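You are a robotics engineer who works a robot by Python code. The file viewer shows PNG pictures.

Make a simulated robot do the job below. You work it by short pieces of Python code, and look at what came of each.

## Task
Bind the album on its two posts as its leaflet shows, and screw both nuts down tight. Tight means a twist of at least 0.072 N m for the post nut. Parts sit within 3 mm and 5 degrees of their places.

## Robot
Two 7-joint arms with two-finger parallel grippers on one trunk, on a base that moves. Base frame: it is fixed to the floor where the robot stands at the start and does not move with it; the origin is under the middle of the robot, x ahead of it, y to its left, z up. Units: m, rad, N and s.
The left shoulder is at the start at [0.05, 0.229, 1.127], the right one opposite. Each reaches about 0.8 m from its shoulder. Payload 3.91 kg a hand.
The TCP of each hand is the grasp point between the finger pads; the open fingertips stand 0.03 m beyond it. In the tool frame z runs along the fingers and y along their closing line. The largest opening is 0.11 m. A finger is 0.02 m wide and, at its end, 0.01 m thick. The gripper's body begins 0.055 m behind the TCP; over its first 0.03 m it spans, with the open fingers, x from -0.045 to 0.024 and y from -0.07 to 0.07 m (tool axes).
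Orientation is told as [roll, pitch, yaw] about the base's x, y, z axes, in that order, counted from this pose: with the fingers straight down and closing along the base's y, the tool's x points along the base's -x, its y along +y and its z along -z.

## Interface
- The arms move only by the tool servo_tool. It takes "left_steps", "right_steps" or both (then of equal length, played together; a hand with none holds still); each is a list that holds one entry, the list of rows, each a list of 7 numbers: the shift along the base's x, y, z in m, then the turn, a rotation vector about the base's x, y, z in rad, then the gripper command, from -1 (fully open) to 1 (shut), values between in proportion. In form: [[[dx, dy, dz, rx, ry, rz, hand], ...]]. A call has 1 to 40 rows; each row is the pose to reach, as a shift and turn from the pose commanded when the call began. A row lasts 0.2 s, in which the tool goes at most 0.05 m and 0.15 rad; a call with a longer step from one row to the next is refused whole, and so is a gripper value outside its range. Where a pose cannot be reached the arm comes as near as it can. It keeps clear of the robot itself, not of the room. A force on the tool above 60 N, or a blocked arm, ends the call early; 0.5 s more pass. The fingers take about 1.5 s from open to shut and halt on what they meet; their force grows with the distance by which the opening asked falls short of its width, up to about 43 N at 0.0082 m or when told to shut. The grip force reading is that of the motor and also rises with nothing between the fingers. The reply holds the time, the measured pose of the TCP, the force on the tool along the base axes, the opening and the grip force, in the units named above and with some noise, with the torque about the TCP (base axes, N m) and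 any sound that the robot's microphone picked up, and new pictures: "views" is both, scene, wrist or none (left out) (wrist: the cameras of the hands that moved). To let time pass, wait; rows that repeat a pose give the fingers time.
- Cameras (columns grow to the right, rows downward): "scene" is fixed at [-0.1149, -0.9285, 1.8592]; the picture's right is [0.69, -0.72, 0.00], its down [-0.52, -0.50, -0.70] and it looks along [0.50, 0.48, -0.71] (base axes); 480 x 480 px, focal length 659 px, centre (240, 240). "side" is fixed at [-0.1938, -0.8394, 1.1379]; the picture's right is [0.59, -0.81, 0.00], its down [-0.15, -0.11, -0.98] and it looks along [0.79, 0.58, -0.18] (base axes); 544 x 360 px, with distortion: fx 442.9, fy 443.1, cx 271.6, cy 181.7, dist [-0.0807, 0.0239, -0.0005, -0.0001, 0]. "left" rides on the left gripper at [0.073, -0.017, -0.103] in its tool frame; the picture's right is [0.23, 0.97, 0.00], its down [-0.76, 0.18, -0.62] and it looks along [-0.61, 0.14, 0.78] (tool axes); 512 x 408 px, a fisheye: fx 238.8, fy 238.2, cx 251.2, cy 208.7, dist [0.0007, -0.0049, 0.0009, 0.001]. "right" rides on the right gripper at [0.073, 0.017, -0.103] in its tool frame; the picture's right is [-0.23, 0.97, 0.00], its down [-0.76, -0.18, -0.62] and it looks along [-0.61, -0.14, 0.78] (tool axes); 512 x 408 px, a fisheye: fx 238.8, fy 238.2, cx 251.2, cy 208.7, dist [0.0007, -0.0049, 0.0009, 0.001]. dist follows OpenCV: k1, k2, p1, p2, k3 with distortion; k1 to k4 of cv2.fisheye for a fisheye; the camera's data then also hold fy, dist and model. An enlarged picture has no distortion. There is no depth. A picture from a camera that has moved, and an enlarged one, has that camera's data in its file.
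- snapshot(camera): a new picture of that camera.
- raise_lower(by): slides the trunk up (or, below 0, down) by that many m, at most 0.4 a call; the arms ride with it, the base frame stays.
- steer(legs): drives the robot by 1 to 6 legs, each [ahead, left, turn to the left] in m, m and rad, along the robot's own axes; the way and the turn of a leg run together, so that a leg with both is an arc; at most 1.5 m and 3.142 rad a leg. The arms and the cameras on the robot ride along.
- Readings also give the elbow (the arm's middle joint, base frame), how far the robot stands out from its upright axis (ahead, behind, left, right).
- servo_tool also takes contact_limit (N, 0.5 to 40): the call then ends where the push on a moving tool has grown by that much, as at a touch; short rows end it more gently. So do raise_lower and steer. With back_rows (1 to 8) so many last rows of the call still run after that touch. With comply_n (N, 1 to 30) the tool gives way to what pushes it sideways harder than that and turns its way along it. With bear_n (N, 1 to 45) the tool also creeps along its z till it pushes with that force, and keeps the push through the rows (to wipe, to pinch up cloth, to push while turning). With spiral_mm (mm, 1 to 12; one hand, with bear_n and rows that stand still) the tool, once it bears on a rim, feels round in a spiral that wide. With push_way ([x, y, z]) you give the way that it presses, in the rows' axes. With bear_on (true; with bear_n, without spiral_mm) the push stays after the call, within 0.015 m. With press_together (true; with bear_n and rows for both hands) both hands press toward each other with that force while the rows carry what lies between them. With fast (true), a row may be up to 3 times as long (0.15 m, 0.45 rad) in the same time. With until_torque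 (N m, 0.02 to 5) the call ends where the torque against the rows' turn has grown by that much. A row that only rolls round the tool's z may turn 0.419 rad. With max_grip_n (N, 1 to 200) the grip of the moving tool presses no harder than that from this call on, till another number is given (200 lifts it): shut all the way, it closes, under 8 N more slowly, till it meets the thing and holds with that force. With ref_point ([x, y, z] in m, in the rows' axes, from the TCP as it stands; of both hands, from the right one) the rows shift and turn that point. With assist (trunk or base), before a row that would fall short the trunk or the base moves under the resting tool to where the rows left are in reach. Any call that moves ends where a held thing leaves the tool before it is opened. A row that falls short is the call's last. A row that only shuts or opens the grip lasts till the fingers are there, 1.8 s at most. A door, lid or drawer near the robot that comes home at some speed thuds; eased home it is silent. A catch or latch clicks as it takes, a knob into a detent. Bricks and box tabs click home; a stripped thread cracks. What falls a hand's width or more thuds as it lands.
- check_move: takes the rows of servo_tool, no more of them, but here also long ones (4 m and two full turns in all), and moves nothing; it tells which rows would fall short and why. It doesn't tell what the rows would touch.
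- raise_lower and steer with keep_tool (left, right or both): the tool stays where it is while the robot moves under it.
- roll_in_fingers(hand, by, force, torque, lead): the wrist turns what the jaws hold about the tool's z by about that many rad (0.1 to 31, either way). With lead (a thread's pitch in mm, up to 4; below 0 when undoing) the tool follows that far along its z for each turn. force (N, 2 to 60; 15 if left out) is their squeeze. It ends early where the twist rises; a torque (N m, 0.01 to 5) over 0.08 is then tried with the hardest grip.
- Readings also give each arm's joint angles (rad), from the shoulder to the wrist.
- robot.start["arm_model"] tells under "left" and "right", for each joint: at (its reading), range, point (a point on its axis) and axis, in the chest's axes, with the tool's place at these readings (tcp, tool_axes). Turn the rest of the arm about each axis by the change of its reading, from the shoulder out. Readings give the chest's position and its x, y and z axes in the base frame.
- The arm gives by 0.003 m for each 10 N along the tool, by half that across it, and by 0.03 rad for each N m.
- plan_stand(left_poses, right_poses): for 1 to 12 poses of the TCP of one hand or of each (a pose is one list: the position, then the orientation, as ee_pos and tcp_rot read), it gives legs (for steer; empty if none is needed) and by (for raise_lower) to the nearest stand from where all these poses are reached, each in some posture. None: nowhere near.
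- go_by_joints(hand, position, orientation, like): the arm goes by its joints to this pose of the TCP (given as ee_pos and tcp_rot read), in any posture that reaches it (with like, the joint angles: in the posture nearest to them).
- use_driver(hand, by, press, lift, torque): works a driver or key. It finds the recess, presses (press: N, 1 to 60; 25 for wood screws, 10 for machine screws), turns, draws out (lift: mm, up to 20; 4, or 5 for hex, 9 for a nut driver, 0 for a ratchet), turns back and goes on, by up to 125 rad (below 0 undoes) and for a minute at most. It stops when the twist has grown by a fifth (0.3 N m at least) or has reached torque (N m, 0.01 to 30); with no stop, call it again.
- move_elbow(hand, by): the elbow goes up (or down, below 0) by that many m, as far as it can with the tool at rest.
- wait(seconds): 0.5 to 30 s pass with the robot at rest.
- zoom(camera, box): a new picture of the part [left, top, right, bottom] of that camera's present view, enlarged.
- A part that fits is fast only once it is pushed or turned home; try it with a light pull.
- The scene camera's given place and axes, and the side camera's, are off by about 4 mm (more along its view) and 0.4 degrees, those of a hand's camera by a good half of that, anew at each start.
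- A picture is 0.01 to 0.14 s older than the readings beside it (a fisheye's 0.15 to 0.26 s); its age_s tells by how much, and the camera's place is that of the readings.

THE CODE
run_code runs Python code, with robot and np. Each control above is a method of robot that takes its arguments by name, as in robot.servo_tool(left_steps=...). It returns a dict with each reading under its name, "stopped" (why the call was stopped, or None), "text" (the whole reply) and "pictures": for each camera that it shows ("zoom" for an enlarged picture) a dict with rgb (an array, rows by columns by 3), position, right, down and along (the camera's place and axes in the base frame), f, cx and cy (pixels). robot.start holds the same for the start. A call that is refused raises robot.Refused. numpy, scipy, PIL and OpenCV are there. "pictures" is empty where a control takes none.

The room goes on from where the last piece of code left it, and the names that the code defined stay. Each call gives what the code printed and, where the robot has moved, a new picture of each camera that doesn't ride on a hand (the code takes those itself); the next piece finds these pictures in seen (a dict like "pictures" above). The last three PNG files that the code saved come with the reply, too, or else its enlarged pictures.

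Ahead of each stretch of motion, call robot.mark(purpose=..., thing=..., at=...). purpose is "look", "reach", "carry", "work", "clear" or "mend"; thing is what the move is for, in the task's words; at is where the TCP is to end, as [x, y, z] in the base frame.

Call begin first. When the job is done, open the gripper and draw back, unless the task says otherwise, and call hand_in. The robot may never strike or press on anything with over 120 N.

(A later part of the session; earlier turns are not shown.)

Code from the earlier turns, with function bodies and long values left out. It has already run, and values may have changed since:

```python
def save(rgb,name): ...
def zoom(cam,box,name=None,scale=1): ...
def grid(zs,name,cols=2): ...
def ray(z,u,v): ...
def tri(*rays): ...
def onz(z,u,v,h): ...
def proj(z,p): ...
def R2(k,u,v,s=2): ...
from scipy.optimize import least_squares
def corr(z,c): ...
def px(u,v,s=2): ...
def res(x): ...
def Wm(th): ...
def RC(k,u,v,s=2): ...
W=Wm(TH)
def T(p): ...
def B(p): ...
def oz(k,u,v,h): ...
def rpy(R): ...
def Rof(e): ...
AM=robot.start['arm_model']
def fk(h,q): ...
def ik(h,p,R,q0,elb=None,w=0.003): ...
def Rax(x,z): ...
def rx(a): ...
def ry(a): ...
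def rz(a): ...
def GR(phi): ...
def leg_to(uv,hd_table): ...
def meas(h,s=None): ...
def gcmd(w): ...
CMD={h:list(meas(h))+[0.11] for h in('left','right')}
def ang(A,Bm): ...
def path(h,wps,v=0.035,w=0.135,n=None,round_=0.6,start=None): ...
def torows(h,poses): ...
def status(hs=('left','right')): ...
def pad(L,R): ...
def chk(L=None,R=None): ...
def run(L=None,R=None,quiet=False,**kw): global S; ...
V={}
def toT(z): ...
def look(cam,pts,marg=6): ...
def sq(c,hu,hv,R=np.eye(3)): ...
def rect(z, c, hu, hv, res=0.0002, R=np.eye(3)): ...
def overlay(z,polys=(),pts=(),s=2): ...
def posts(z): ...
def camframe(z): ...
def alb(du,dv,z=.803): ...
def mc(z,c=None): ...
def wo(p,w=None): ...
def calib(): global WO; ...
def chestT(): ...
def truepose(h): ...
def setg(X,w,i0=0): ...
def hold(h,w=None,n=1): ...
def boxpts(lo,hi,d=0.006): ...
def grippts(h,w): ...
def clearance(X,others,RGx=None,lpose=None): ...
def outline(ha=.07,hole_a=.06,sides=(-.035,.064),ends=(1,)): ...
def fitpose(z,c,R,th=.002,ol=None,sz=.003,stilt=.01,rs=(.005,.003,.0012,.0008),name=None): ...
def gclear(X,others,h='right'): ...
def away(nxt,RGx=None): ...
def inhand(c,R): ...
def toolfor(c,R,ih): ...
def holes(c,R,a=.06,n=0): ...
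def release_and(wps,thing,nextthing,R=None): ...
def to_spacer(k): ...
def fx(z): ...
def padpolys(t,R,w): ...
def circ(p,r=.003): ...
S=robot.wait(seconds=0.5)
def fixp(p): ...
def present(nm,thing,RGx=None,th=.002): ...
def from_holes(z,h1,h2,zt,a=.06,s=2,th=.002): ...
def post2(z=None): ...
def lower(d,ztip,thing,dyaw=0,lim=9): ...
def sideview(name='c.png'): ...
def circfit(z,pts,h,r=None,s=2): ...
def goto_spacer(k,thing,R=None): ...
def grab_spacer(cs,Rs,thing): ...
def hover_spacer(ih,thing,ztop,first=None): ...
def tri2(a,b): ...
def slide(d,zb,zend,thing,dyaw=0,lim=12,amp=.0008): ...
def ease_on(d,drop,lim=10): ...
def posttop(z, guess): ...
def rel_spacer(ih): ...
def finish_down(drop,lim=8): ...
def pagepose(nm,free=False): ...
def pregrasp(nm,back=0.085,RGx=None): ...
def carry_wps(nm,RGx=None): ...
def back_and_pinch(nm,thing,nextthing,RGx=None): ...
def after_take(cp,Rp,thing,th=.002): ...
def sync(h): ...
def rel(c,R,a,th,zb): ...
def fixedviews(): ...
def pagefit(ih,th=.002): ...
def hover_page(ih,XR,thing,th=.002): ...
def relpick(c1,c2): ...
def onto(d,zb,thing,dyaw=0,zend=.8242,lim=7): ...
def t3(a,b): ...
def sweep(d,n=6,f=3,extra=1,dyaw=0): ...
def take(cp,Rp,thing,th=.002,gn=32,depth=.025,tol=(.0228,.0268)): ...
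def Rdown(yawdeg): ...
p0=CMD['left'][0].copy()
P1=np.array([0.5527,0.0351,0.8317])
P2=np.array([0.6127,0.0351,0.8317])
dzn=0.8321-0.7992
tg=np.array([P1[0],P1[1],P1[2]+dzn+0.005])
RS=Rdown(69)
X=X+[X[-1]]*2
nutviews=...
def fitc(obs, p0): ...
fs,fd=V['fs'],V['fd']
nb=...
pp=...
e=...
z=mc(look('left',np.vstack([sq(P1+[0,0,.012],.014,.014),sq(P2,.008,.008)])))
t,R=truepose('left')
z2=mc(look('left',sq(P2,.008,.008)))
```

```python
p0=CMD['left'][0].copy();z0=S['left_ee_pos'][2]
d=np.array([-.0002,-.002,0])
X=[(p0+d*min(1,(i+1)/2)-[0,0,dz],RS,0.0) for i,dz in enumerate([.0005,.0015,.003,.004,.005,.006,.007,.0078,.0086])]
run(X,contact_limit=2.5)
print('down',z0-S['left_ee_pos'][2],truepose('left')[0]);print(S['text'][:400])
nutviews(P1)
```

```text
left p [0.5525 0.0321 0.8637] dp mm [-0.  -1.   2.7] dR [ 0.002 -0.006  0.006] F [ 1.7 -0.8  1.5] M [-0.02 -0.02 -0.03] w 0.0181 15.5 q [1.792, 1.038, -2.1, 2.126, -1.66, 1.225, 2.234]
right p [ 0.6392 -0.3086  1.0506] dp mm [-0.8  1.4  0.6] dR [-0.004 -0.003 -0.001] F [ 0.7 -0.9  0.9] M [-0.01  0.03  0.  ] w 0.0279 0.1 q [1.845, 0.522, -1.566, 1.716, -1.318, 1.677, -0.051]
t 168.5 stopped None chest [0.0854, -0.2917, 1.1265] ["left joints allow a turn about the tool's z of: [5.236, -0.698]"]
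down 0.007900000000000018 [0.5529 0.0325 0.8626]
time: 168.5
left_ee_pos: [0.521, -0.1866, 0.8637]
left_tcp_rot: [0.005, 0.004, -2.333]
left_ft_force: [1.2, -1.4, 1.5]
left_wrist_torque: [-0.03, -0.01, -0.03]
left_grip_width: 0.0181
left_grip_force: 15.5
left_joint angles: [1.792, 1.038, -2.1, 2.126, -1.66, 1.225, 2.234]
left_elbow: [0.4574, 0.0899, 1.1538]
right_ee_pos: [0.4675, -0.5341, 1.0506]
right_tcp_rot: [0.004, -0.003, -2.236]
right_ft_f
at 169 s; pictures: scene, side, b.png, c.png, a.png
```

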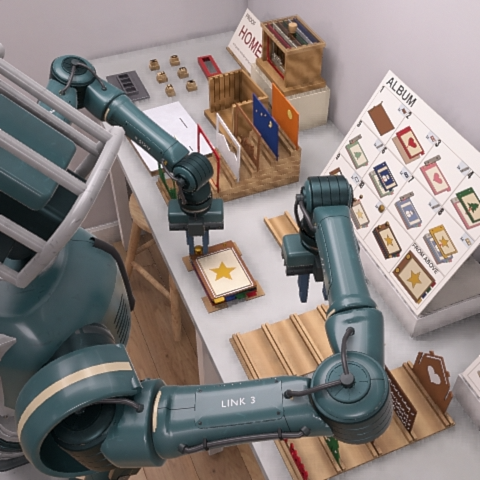

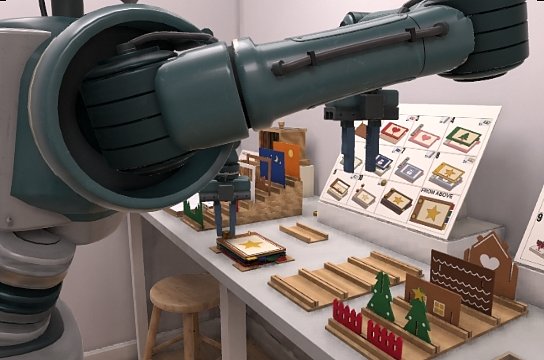

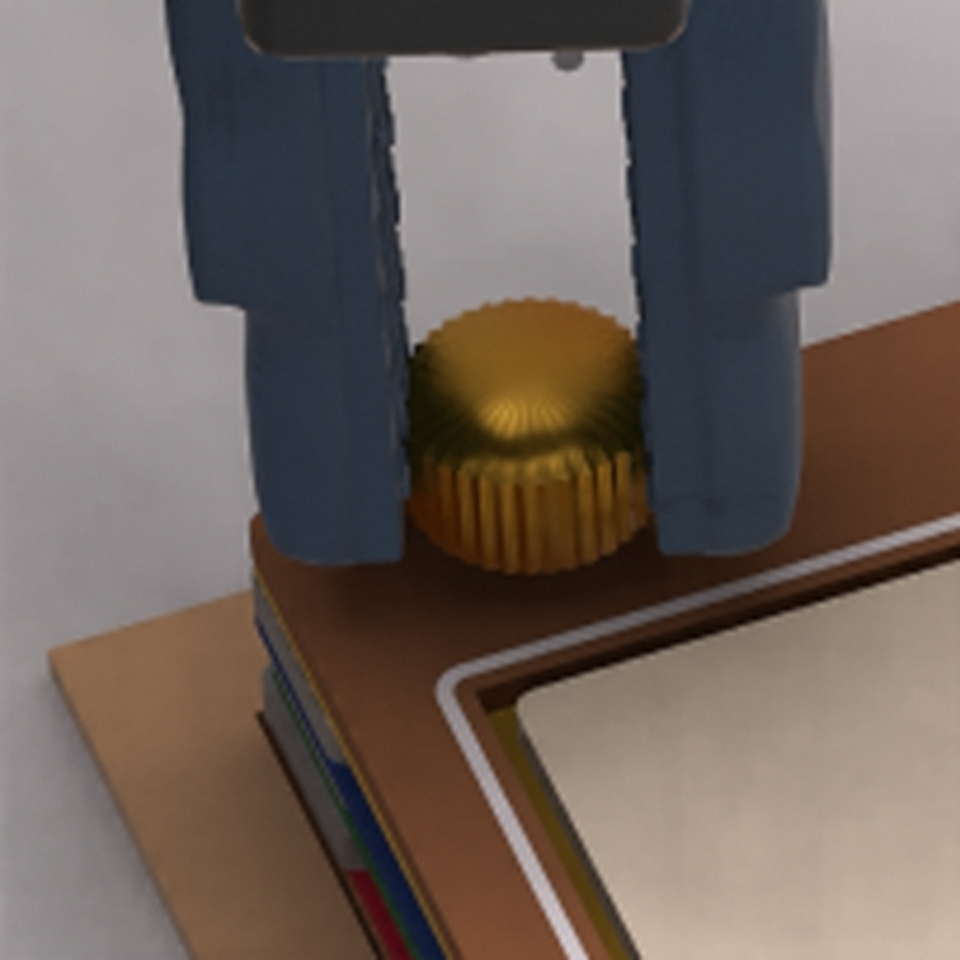

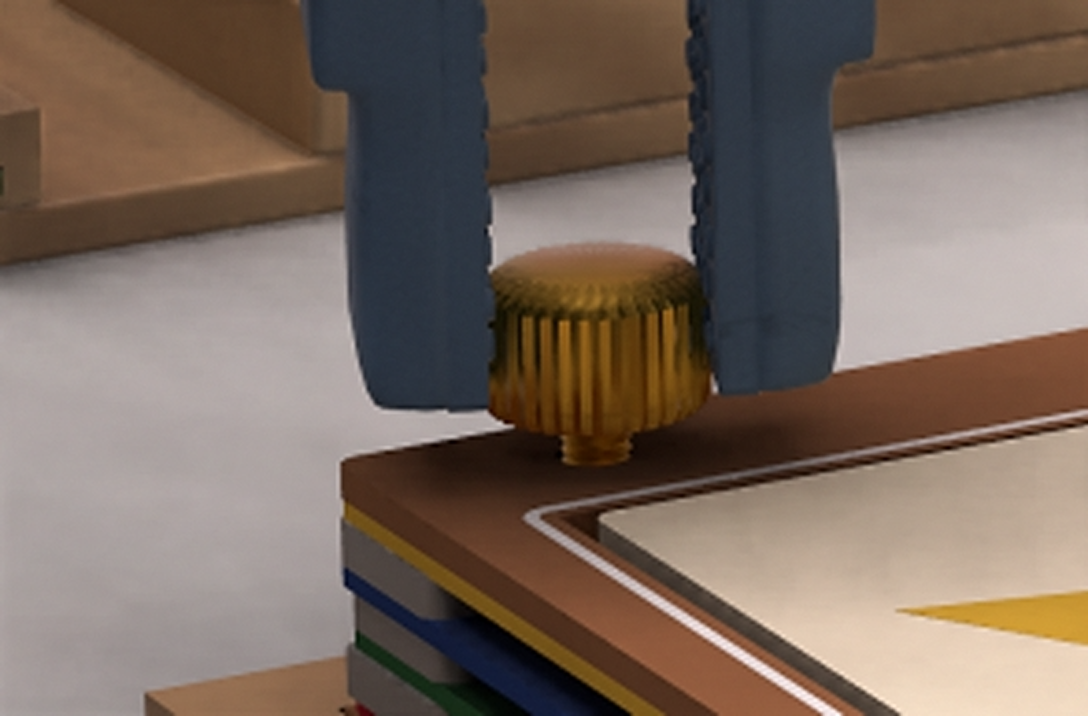

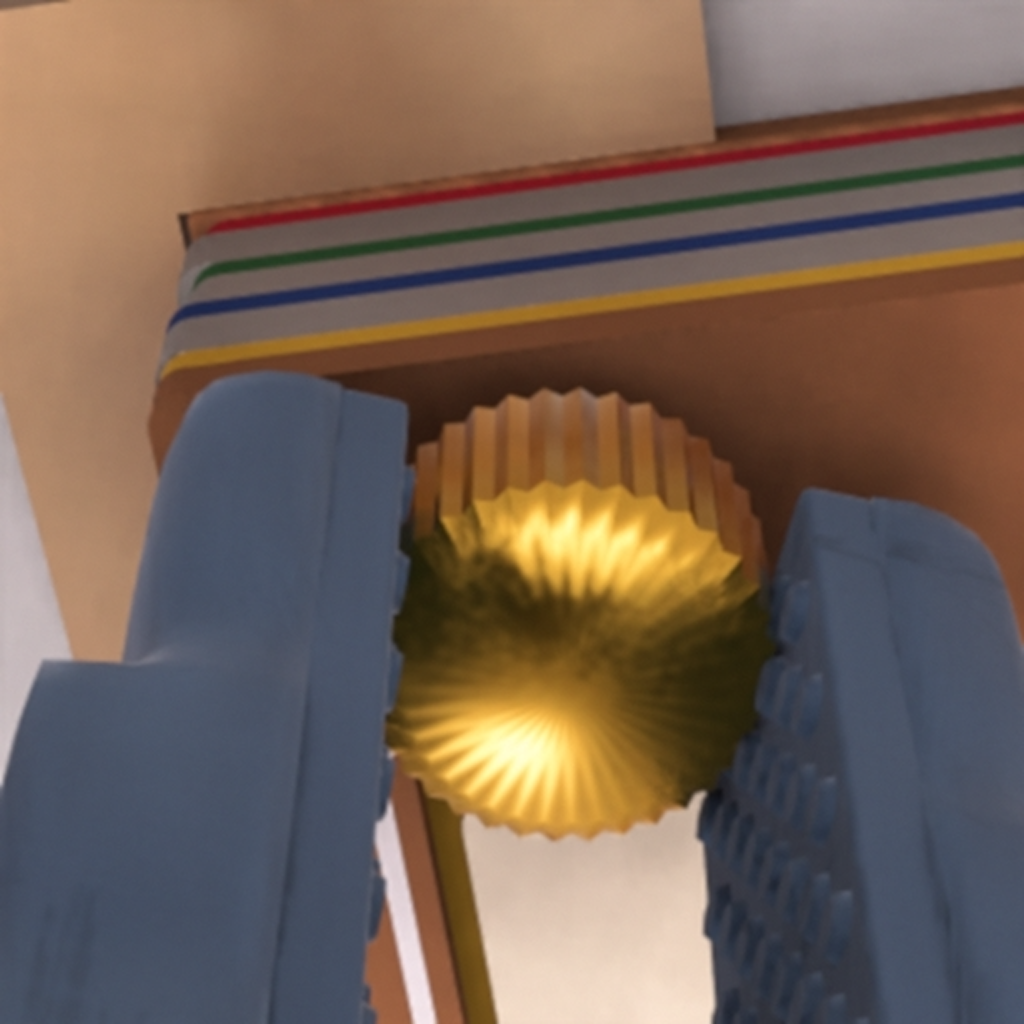

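```python
p0=CMD['left'][0].copy();z0=S['left_ee_pos'][2]
robot.mark(purpose='work',thing='post nut',at=list(B([P1[0],P1[1]-.002,.858])))
aa=np.cumsum([.15,.3,.38,.38,.38,.38,.38,.38,.27,.12]);print(aa[-1])
X=[(p0,rz(-a)@RS,0.0) for a in aa]
run(X+[X[-1]],bear_n=3)
print('down',z0-S['left_ee_pos'][2],truepose('left')[0]);print([l for l in S['text'].split('\n') if not l.startswith(('left_','right_','chest'))])
nutviews(P1)
```

```text
3.1199999999999997
left p [0.5532 0.0337 0.8627] dp mm [0.7 0.6 1.7] dR [-0.001 -0.001  0.002] F [1.1 1.9 0.4] M [ 0.09 -0.07  0.04] w 0.0177 16.8 q [1.731, 1.056, -2.026, 2.121, -1.67, 1.26, -0.904]
right p [ 0.6393 -0.3085  1.0504] dp mm [-0.7  1.5  0.4] dR [-0.004 -0.003 -0.001] F [-0.4  0.1 -0.3] M [-0.02 -0.01 -0.01] w 0.0279 0.0 q [1.845, 0.522, -1.566, 1.716, -1.318, 1.677, -0.051]
t 171.0 stopped None chest [0.0855, -0.2916, 1.1265] ["left joints allow a turn about the tool's z of: [2.094, -3.84]"]
down 0.0010000000000000009 [0.5531 0.033  0.8616]
['time: 171.0', "left joints allow a turn about the tool's z of: [2.094, -3.84]", 'trunk travel left (down, up): [-0.348, 0.155]', 'robot x, y, heading: [0.0856, -0.2926, -0.352]', 'stands out: [0.505, 0.295, 0.558, 0.424]']
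at 171 s; pictures: scene, side, b.png, c.png, a.png
```

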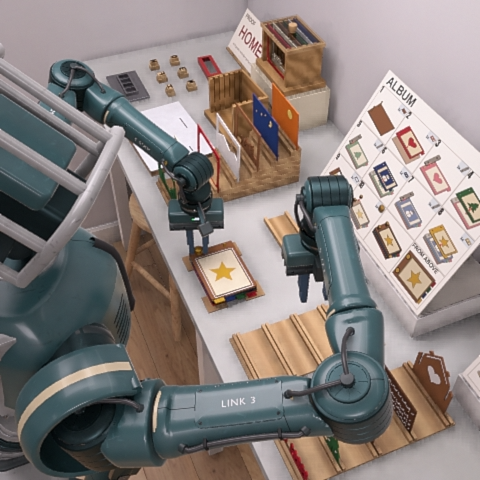

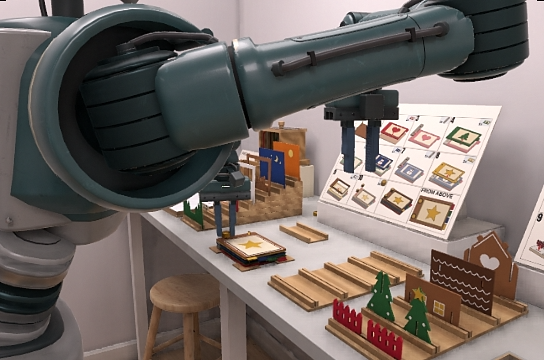

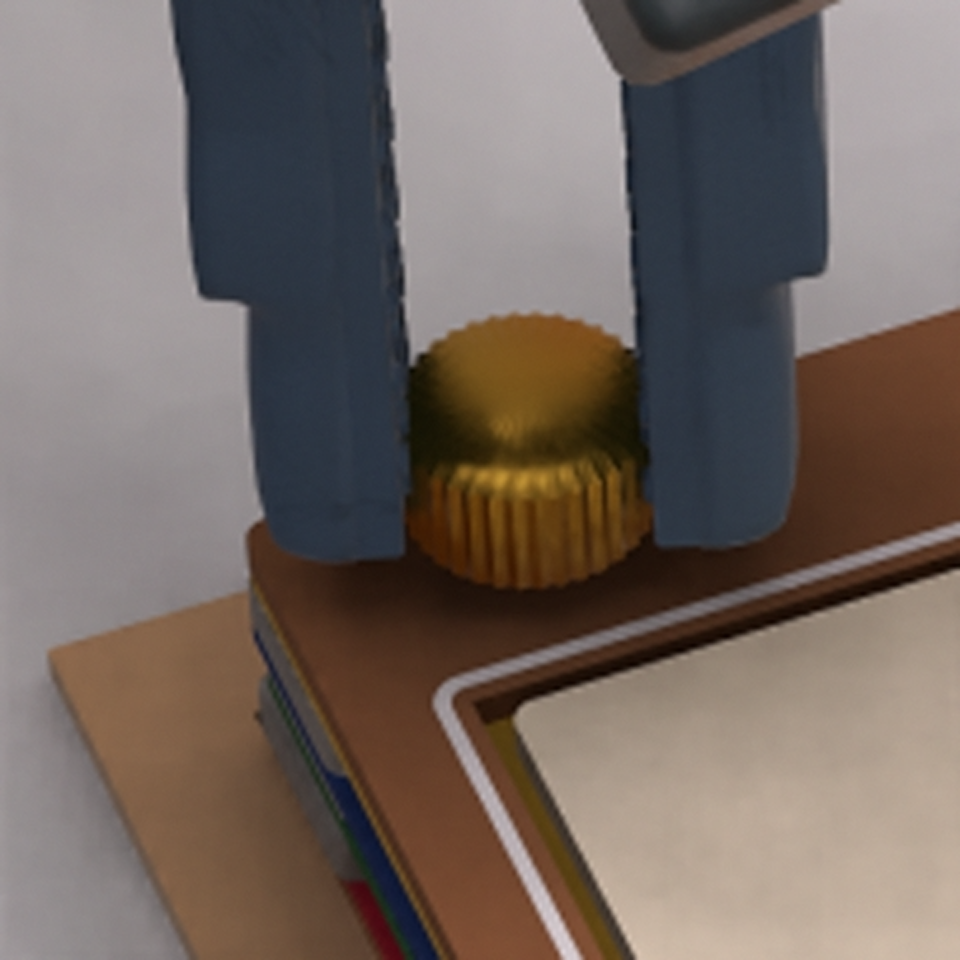

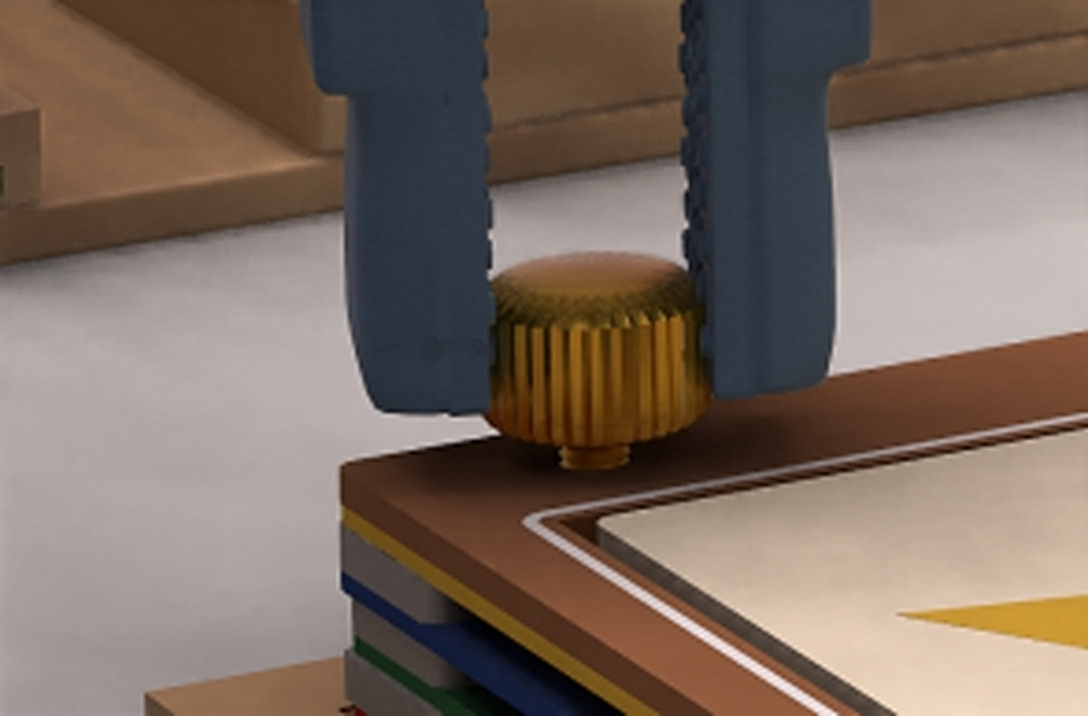

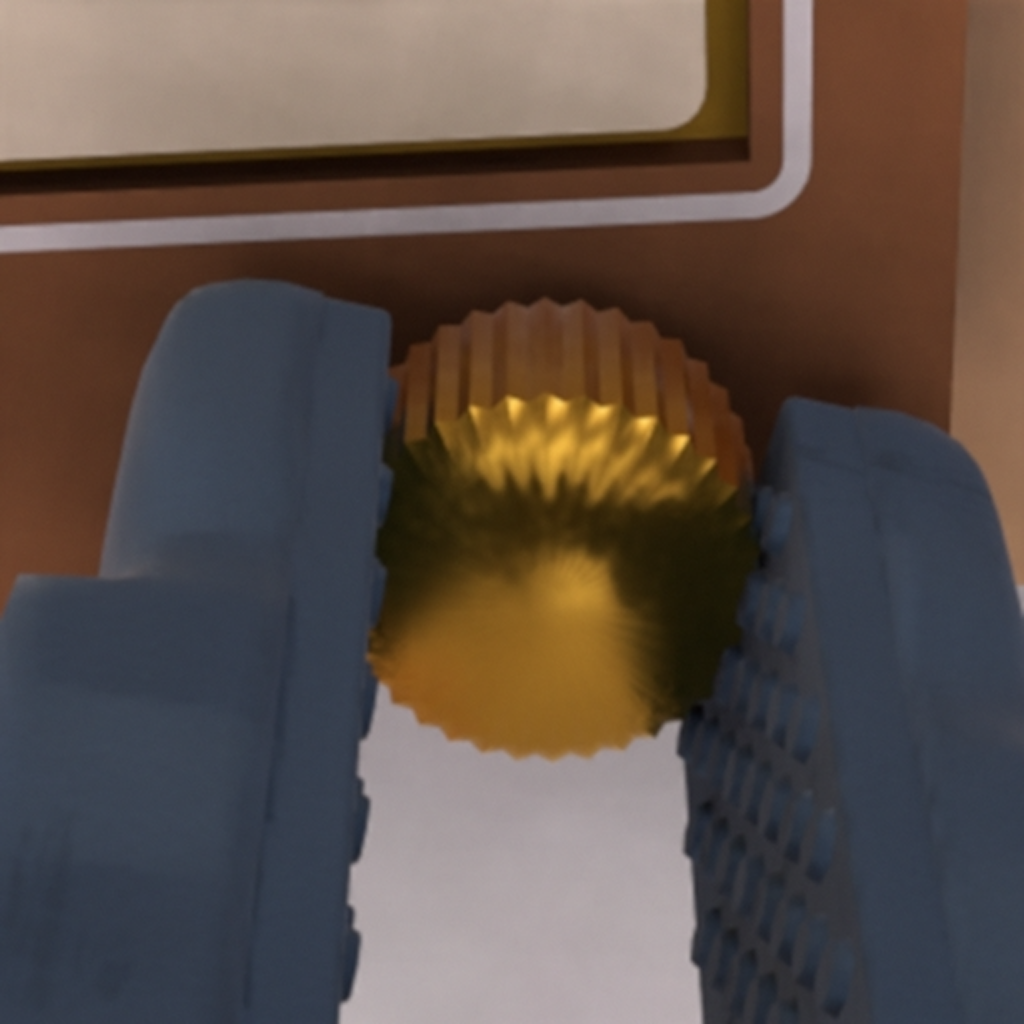

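```python
z0=S['left_ee_pos'][2]
S=robot.roll_in_fingers(hand='left',by=31,force=15,torque=0.12,lead=1)
print(S['text']);print('down',z0-S['left_ee_pos'][2])
sync('left');CMD['left'][2]=S['left_grip_width'];status()
nutviews(P1)
```

```text
time: 226.4
left_ee_pos: [0.522, -0.1854, 0.8598]
left_tcp_rot: [0.011, 0.007, 1.274]
left_ft_force: [-1.1, -0.1, -0.3]
left_mean force: [-0.44, -0.12, -0.1]
left_wrist_torque: [0.0, 0.03, 0.03]
left_grip_width: 0.0286
left_grip_force: 0.0
left_joint angles: [0.88, 1.031, -1.031, 2.11, -1.885, 1.676, -0.548]
left_elbow: [0.4303, 0.0966, 1.0274]
right_ee_pos: [0.4682, -0.5348, 1.0489]
right_tcp_rot: [0.004, -0.003, -2.236]
right_ft_force: [1.3, 0.1, 0.0]
right_mean force: [0.18, -0.09, 0.24]
right_wrist_torque: [-0.04, -0.01, 0.02]
right_grip_width: 0.0279
right_grip_force: 0.0
right_joint angles: [1.845, 0.522, -1.566, 1.714, -1.318, 1.677, -0.051]
right_elbow: [0.2571, -0.745, 1.2026]
trunk travel left (down, up): [-0.347, 0.156]
robot x, y, heading: [0.0856, -0.2926, -0.352]
stands out: [0.505, 0.295, 0.556, 0.424]
chest position: [0.0855, -0.2917, 1.1265]
chest axes: [[0.939, -0.344, 0.0], [0.344, 0.939, 0.0], [0.0, 0.0, 1.0]]
fingers rolled: 22.235
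strokes: 10
stopped: the twist at the wrist rose to the torque asked for
down 0.0029000000000000137
left p [0.5529 0.0336 0.8598] dp mm [-0.2 -0.1  0.4] dR [ 0.     0.001 -0.   ] F [-1.  -0.5 -0.3] M [-0.01  0.03  0.03] w 0.0286 0.0 q [0.88, 1.031, -1.031, 2.11, -1.885, 1.676, -0.548]
right p [ 0.6401 -0.309   1.0489] dp mm [ 0.1  1.  -1.1] dR [-0.004 -0.003 -0.001] F [1.2 0.6 0. ] M [-0.03 -0.02  0.02] w 0.0279 0.0 q [1.845, 0.522, -1.566, 1.714, -1.318, 1.677, -0.051]
t 226.4 stopped the twist at the wrist rose to the torque asked for chest [0.0855, -0.2917, 1.1265] ['fingers rolled: 22.235', 'strokes: 10', 'stopped: the twist at the wrist rose to the torque asked for']
at 226 s; pictures: scene, side, b.png, c.png, a.png
```

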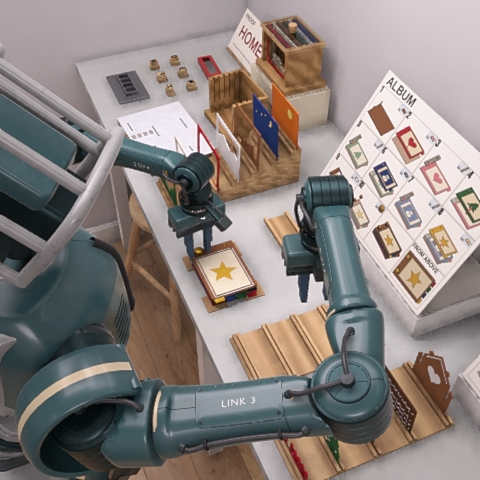

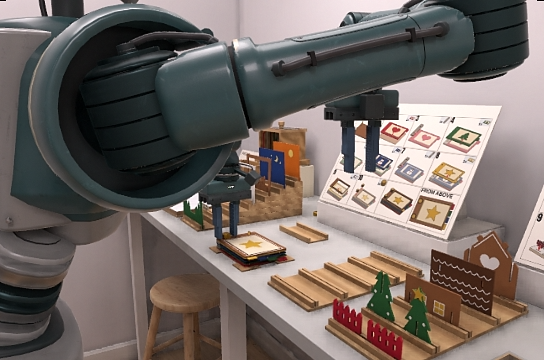

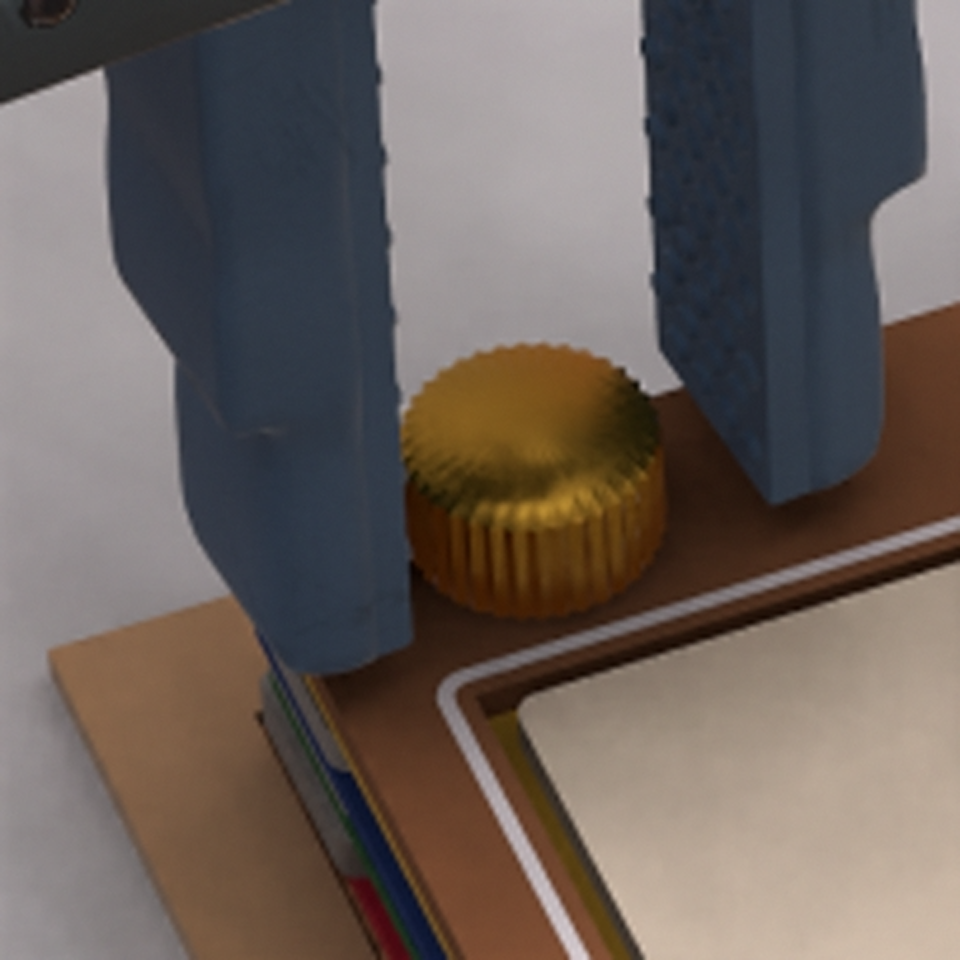

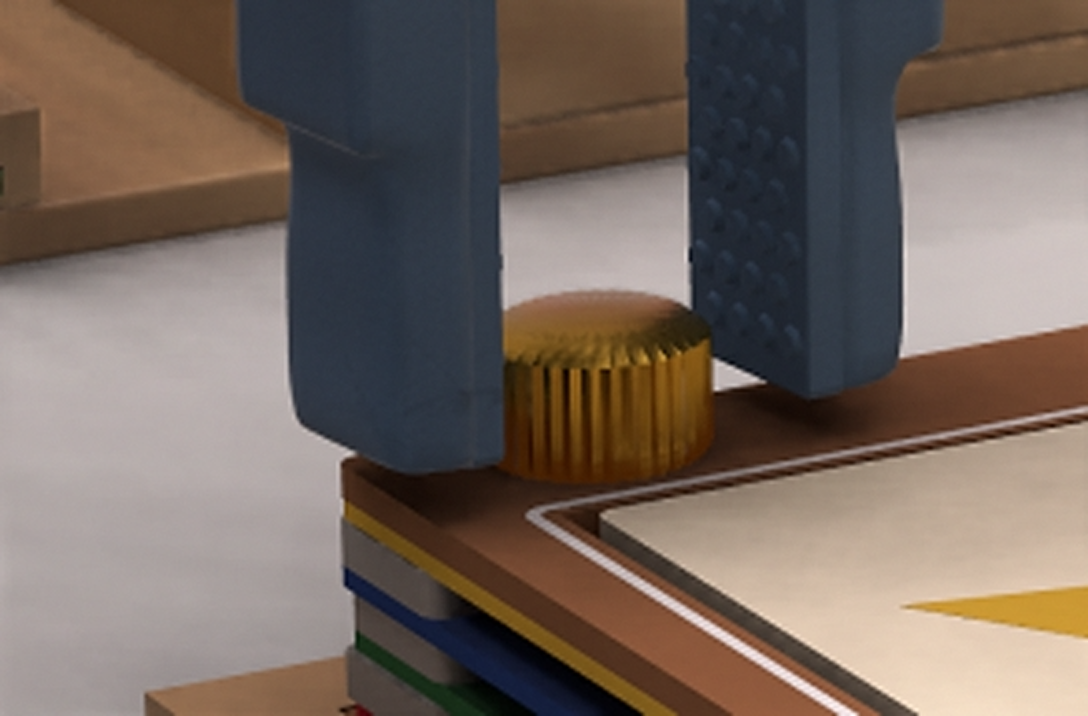

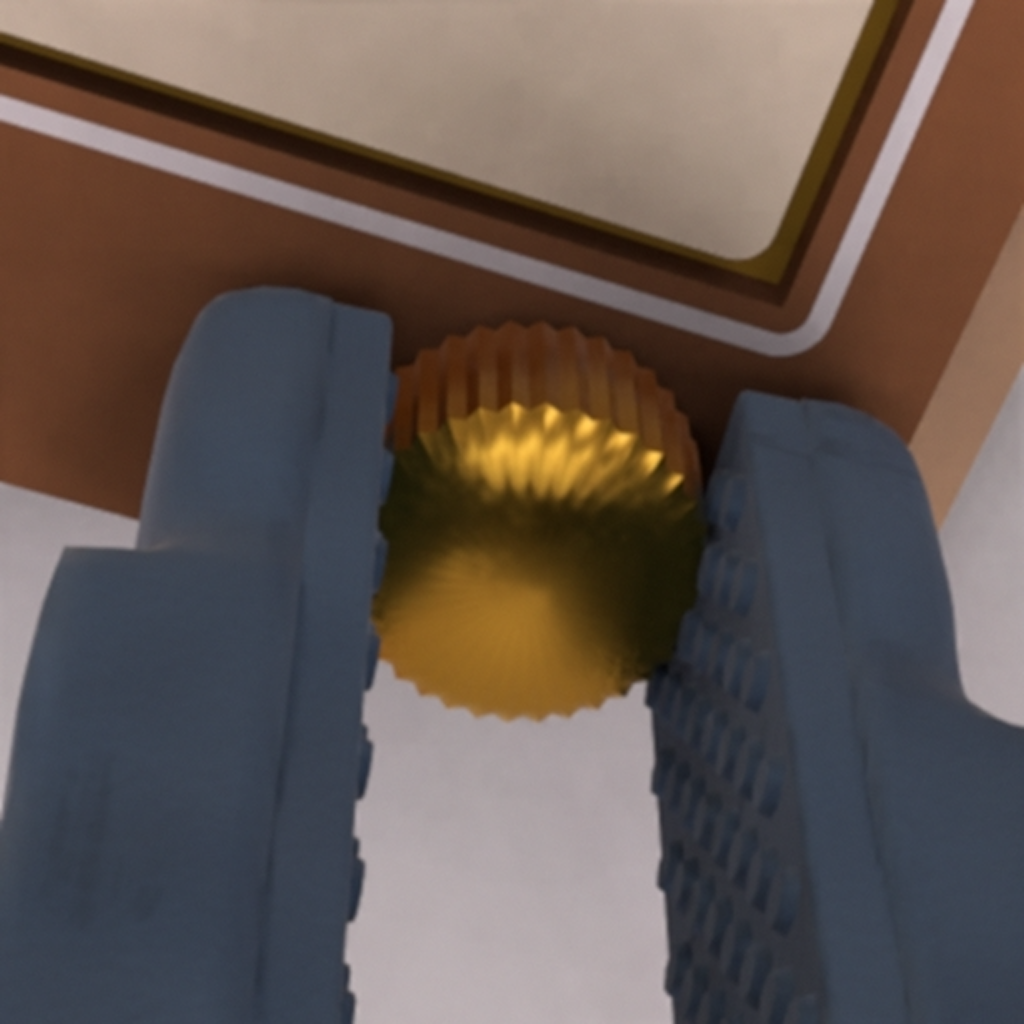

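```python
fs,fd=V['fs'],V['fd'];r=.0099
nb2,e=fitc([(fs,(545,619),0,r),(fs,(450,592),0,r),(fs,(640,577),0,r),(fs,(667,515),0,r),(fd,(603,485),0,r),(fd,(714,445),0,r)],[.5525,.035,.825]);print(nb2,e)
N2=np.array([.9032,.161,.805])
zs=fx(look('scene',np.vstack([sq(N2,.12,.1),sq(N2+[0,0,.22],.12,.1)])));zd=fx(look('side',np.vstack([sq(N2,.12,.1),sq(N2+[0,0,.22],.12,.1)])))
save(overlay(zs,[circ(N2,.01)]),'a.png');save(overlay(zd,[circ(N2,.01)]),'b.png')
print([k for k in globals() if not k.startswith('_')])
```

```text
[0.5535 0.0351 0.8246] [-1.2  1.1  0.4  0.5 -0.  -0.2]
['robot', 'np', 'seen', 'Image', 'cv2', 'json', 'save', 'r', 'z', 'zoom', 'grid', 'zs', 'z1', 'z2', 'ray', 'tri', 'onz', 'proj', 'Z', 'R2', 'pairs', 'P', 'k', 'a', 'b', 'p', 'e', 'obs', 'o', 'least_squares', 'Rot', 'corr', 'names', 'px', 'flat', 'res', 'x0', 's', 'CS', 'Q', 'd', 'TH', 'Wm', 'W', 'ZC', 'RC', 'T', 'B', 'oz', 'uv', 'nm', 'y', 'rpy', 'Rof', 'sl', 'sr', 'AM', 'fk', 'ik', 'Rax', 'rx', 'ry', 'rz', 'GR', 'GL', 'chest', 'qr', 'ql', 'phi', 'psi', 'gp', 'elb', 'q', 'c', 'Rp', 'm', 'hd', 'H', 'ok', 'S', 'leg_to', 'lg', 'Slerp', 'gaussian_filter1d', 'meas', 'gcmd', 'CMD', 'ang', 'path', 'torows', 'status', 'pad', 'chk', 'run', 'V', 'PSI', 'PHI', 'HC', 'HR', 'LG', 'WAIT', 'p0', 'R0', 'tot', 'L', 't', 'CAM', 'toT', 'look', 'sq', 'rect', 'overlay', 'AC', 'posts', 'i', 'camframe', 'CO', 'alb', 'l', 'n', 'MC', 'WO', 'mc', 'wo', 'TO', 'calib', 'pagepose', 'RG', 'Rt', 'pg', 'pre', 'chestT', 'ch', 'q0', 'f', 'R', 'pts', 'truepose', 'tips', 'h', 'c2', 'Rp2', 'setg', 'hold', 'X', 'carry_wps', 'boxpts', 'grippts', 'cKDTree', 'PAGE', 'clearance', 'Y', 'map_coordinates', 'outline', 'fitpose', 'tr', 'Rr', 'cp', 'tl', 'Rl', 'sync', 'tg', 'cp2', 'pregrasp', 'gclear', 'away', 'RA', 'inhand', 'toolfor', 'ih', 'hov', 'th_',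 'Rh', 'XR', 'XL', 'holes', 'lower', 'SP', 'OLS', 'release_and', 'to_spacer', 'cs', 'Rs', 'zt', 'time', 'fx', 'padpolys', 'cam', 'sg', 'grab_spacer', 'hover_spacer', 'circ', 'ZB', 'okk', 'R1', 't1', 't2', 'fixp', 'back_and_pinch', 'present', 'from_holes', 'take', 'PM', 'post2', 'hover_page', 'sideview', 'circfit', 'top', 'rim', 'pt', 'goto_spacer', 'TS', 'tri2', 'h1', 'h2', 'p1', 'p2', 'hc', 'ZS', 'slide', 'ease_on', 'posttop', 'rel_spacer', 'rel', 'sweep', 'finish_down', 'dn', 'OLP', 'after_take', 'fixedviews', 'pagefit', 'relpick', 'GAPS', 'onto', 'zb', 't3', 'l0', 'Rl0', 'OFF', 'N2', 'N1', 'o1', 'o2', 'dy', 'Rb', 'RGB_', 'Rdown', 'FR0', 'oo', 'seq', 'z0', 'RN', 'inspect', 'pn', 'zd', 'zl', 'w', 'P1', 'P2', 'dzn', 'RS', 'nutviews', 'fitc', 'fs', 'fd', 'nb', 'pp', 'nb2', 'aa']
at 226 s; pictures: a.png, b.png
```

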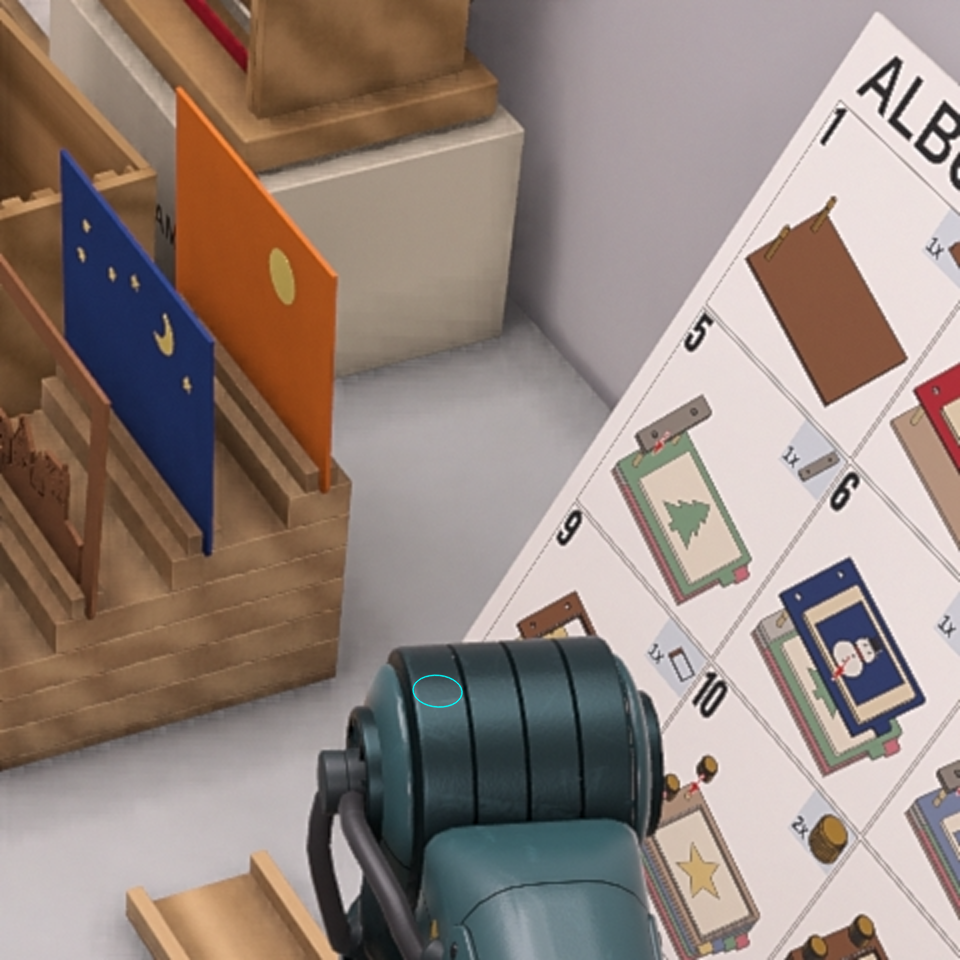

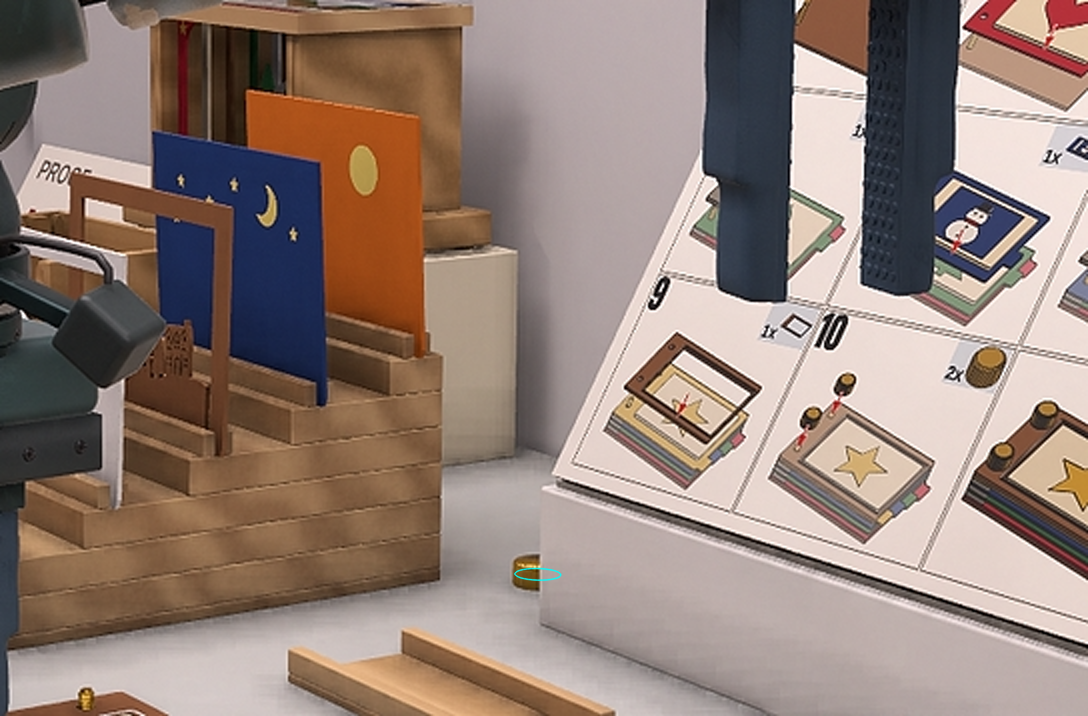

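```python
print(np.array(AM['right']['range']).T);print(np.array(AM['right']['point']))
def bx(lo,hi,R=np.eye(3),o=np.zeros(3)): lo,hi=np.array(lo,float),np.array(hi,float);return ((lo+hi)/2,(hi-lo)/2,R,np.array(o,float))
al=np.arctan2(1.02-.868,1.12-.864)
OB={'orange':bx([.850,.179,.9],[.858,.35,1.008]),'blue':bx([.800,.179,.88],[.81,.35,.992]),'brown':bx([.752,.179,.86],[.764,.35,.975]),'others':bx([.55,.179,.8],[.72,.35,.96]),
 'stairs':bx([.53,.188,.79],[.8715,.34,.912]),'lbox':bx([.8645,-.33,.79],[1.06,.107,.862]),'leaf':bx([-.002,-.33,0],[.01,.106,.31],ry(al),[.868,0,.864]),'wall':bx([1.07,-2,0],[1.2,2,2])}
def dist(P,b):
    q=np.abs((P-b[3])@b[2]-b[0])-b[1];return np.linalg.norm(np.maximum(q,0),axis=1)+np.minimum(q.max(1),0)
_g={}
def gp2(h,w):
    if (h,w) not in _g:
        s=1 if h=='right' else -1
        _g[h,w]=np.vstack([boxpts([-.012,w/2,-.055],[.012,w/2+.015,0.012]),boxpts([-.012,-w/2-.015,-.055],[.012,-w/2,0.012]),boxpts([-.01,w/2,0],[.01,w/2+.011,.03]),boxpts([-.01,-w/2-.011,0],[.01,-w/2,.03]),
      boxpts([-.025,-.056,-.1],[.025,.056,-.055]),boxpts([-.046,-.016,-.11],[-.02,.016,-.06]),boxpts([.02,s*.017-.015,-.14],[.06,s*.017+.015,-.11]),boxpts([.058,s*.017-.019,-.133],[.1,s*.017+.019,-.091])])
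    return _g[h,w]
def clr(h,p,R,w,elbow):
    P=gp2(h,w)@R.T+p;wr=p-R[:,2]*.19
    e=elbow-wr;e/=np.linalg.norm(e);ax=np.cross(e,R[:,2]);ax/=np.linalg.norm(ax);e2=np.cross(ax,e)
    a=np.linspace(0,2*np.pi,24)[:,None]
    ring=np.cos(a)*e+np.sin(a)*e2
    Hs=np.vstack([wr+ax*s+ring*.038 for s in(-.041,-.02,0,.02,.041)]+[wr+ax*s+ring*.02 for s in(-.056,.056)])
    neck=np.vstack([p-R[:,2]*s+(np.cos(a)*R[:,0]+np.sin(a)*R[:,1])*.034 for s in np.arange(.1,.19,.01)])
    fa=wr+np.linspace(0.02,.3,15)[:,None]*e
    out={}
    for k,b in OB.items():
        out[k]=min(dist(P,b).min(),dist(Hs,b).min(),dist(neck,b).min(),dist(fa,b).min()-.042)
    return out
N2=np.array([.9032,.161,.7992])
res_=[]
for yaw in(100,105,110,115,120,125,130):
  for off in(0,.01,.015,.02,.025):
    R=Rdown(yaw);p=np.array([N2[0],N2[1],.8322])+R[:,1]*off;w=round(.03+2*off,3)
    c=clr('right',p,R,w,p+[-.17,-.24,.22]);k=min(c,key=c.get);res_.append((round(c[k]*1e3,1),yaw,off,{a:round(b*1e3) for a,b in c.items() if b<.03}))
for r_ in sorted(res_,key=lambda x:-x[0])[:16]:print(r_)
print([r_ for r_ in res_ if r_[2]==0])
```

```text
[[-1.1519 -0.4014 -2.5656  0.0349 -2.8623 -2.0071 -3.002 ]
 [ 2.9671  2.5656  2.5656  2.5133  2.8623  2.0071  3.002 ]]
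[[ 0.05   -0.1646  0.    ]
 [ 0.05   -0.229   0.    ]
 [ 0.1385 -0.2393  0.0267]
 [ 0.3399 -0.2799  0.0992]
 [ 0.2828 -0.3512  0.1348]
 [ 0.1336 -0.4796  0.1884]
 [ 0.1335 -0.4797  0.1334]]
(np.float64(11.3), 120, 0.025, {'orange': 12, 'stairs': 11, 'lbox': 29, 'leaf': 18})
(np.float64(10.7), 115, 0.025, {'orange': 11, 'stairs': 13, 'leaf': 17})
(np.float64(9.1), 110, 0.025, {'orange': 9, 'stairs': 11, 'leaf': 14})
(np.float64(9.0), 105, 0.025, {'orange': 9, 'stairs': 9, 'leaf': 12})
(np.float64(9.0), 115, 0.02, {'orange': 9, 'stairs': 13, 'lbox': 30, 'leaf': 15})
(np.float64(8.2), 120, 0.02, {'orange': 8, 'stairs': 11, 'lbox': 29, 'leaf': 15})
(np.float64(7.4), 110, 0.02, {'orange': 7, 'stairs': 12, 'leaf': 13})
(np.float64(7.3), 100, 0.025, {'orange': 10, 'stairs': 7, 'leaf': 11})
(np.float64(6.7), 125, 0.025, {'orange': 7, 'stairs': 11, 'lbox': 27, 'leaf': 17})
(np.float64(5.4), 100, 0.02, {'orange': 5, 'stairs': 8, 'leaf': 10})
(np.float64(5.1), 105, 0.02, {'orange': 5, 'stairs': 9, 'leaf': 12})
(np.float64(5.0), 110, 0.015, {'orange': 5, 'stairs': 11, 'leaf': 11})
(np.float64(4.5), 105, 0.015, {'orange': 4, 'stairs': 9, 'leaf': 10})
(np.float64(4.5), 115, 0.015, {'orange': 5, 'stairs': 11, 'lbox': 29, 'leaf': 13})
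(np.float64(3.9), 120, 0.015, {'orange': 4, 'stairs': 11, 'lbox': 28, 'leaf': 13})
(np.float64(2.6), 125, 0.02, {'orange': 3, 'stairs': 11, 'lbox': 27, 'leaf': 14})
[(np.float64(-4.0), 100, 0, {'orange': -4, 'stairs': 7, 'leaf': 7}), (np.float64(-4.0), 105, 0, {'orange': -4, 'stairs': 9, 'leaf': 6}), (np.float64(-4.0), 110, 0, {'orange': -4, 'stairs': 11, 'lbox': 28, 'leaf': 6}), (np.float64(-4.0), 115, 0, {'orange': -4, 'stairs': 11, 'lbox': 26, 'leaf': 7}), (np.float64(-4.0), 120, 0, {'orange': -4, 'stairs': 11, 'lbox': 26, 'leaf': 7}), (np.float64(-4.0), 125, 0, {'orange': -4, 'stairs': 11, 'lbox': 25, 'leaf': 6}), (np.float64(-4.0), 130, 0, {'orange': -4, 'blue': 27, 'stairs': 11, 'lbox': 25, 'leaf': 3})]
at 226 s; pictures: none, as the robot has not moved
```

```python
for yaw in(110,115,118,120):
  for off in(.025,.03,.035):
    R=Rdown(yaw);p=np.array([N2[0],N2[1],.8322])+R[:,1]*off;w=round(.03+2*off,3)
    c=clr('right',p,R,w,p+[-.17,-.24,.22]);print(yaw,off,p,{a:round(b*1e3) for a,b in c.items() if b<.03})
RN2=Rdown(116);G2=np.array([N2[0],N2[1],.8322])+RN2[:,1]*.028
q0=np.array(S['right_joint angles'])
def armat(base,hd,zc,p,R,q0,elb=None,h='right'):
    Rc=rz(np.radians(hd));c=np.array([base[0],base[1],zc])
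    q,e,m=ik(h,Rc.T@(p-c),Rc.T@R,q0,None if elb is None else elb-zc);pts=fk(h,q)[2]@Rc.T+c
    return q,e,m,pts
PP2=np.array([.6133,.035,.862])
for base,hd in [((.25,.1),35),((.25,.0),45),((.25,-.05),55),((.26,-.1),60),((.27,-.15),70),((.25,.1),25),((.25,.2),15),((.25,.05),40)]:
  for zc in(1.127,):
    a=armat(base,hd,zc,G2,RN2,q0,1.13);b=armat(base,hd,zc,PP2,Rdown(116),q0,1.13)
    print(base,hd,zc,'sh',a[3][1][:2].round(3),'|',a[0].round(2),round(a[1],4),'elb',a[3][3].round(2),'|',b[0].round(2),round(b[1],4),round(b[2],2),b[3][3].round(2))
ps=lambda p,R:list(B(p))+list(rpy(W@R))
r=robot.plan_stand(right_poses=[ps(G2,RN2),ps(G2+[0,0,.1],RN2),ps(PP2,Rdown(116))]);print(r['text'])
```

```text
110 0.025 [0.9267 0.1696 0.8322] {'orange': 9, 'stairs': 11, 'leaf': 14}
110 0.03 [0.9314 0.1713 0.8322] {'orange': 13, 'stairs': 11, 'leaf': 14}
110 0.035 [0.9361 0.173  0.8322] {'orange': 17, 'stairs': 11, 'leaf': 12}
115 0.025 [0.9259 0.1716 0.8322] {'orange': 11, 'stairs': 13, 'leaf': 17}
115 0.03 [0.9304 0.1737 0.8322] {'orange': 13, 'stairs': 13, 'leaf': 17}
115 0.035 [0.9349 0.1758 0.8322] {'orange': 16, 'stairs': 13, 'leaf': 15}
118 0.025 [0.9253 0.1727 0.8322] {'orange': 12, 'stairs': 12, 'lbox': 29, 'leaf': 18}
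118 0.03 [0.9297 0.1751 0.8322] {'orange': 13, 'stairs': 14, 'lbox': 29, 'leaf': 18}
118 0.035 [0.9341 0.1774 0.8322] {'orange': 16, 'stairs': 14, 'lbox': 29, 'leaf': 17}
120 0.025 [0.9249 0.1735 0.8322] {'orange': 12, 'stairs': 11, 'lbox': 29, 'leaf': 18}
120 0.03 [0.9292 0.176  0.8322] {'orange': 14, 'stairs': 13, 'lbox': 29, 'leaf': 19}
120 0.035 [0.9335 0.1785 0.8322] {'orange': 16, 'stairs': 14, 'lbox': 29, 'leaf': 18}
(0.25, 0.1) 35 1.127 sh [ 0.422 -0.059] | [ 1.62  0.56 -2.14  0.9  -1.18  1.18 -1.17] 0.0 elb [ 0.73 -0.03  1.13] | [ 1.71  1.33 -2.08  2.51 -1.86  1.33 -0.21] 0.0008 0.0 [ 0.67 -0.25  1.13]
(0.25, 0.0) 45 1.127 sh [ 0.447 -0.127] | [ 1.62  0.56 -2.21  0.81 -1.08  1.17 -1.1 ] 0.0 elb [ 0.75 -0.04  1.13] | [ 1.65  1.17 -2.    2.45 -1.83  1.33  0.07] 0.0 0.06 [ 0.74 -0.23  1.13]
(0.25, -0.05) 55 1.127 sh [ 0.466 -0.14 ] | [ 1.63  0.74 -2.17  0.89 -1.16  1.18 -1.01] 0.0 elb [ 0.76 -0.06  1.13] | [ 1.67  1.25 -2.02  2.46 -1.83  1.33  0.18] 0.0 0.05 [ 0.77 -0.21  1.13]
(0.26, -0.1) 60 1.127 sh [ 0.483 -0.171] | [ 1.63  0.74 -2.2   0.85 -1.13  1.18 -0.97] 0.0 elb [ 0.77 -0.06  1.13] | [ 1.65  1.18 -1.98  2.41 -1.81  1.32  0.28] 0.0 0.1 [ 0.79 -0.19  1.13]
(0.27, -0.15) 70 1.127 sh [ 0.502 -0.181] | [ 1.64  0.92 -2.16  0.92 -1.19  1.18 -0.89] 0.0 elb [ 0.79 -0.07  1.13] | [ 1.67  1.26 -2.01  2.41 -1.81  1.32  0.37] 0.0 0.1 [ 0.81 -0.18  1.13]
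(0.25, 0.1) 25 1.127 sh [ 0.392 -0.086] | [ 1.57  0.1  -2.57  0.43 -0.62  1.22 -1.45] 0.0002 elb [0.68 0.03 1.11] | [ 1.63  1.06 -1.96  2.38 -1.79  1.32 -0.24] 0.0 0.13 [ 0.65 -0.25  1.13]
(0.25, 0.2) 15 1.127 sh [ 0.358 -0.008] | [ 1.54  0.05 -2.57  0.35 -0.61  1.25 -1.61] 0.0004 elb [0.66 0.07 1.1 ] | [ 1.66  1.21 -1.98  2.36 -1.78  1.32 -0.59] 0.0 0.16 [ 0.55 -0.25  1.13]
(0.25, 0.05) 40 1.127 sh [ 0.436 -0.093] | [ 1.62  0.57 -2.17  0.87 -1.15  1.18 -1.12] 0.0 elb [ 0.74 -0.04  1.13] | [ 1.67  1.24 -2.03  2.5  -1.85  1.33 -0.05] 0.0 0.02 [ 0.71 -0.24  1.13]
legs: [[0.075, 0.525, 0.0], [0.0, 0.0, 1.047]]
by: 0.0
at 226 s; pictures: scene, side
```

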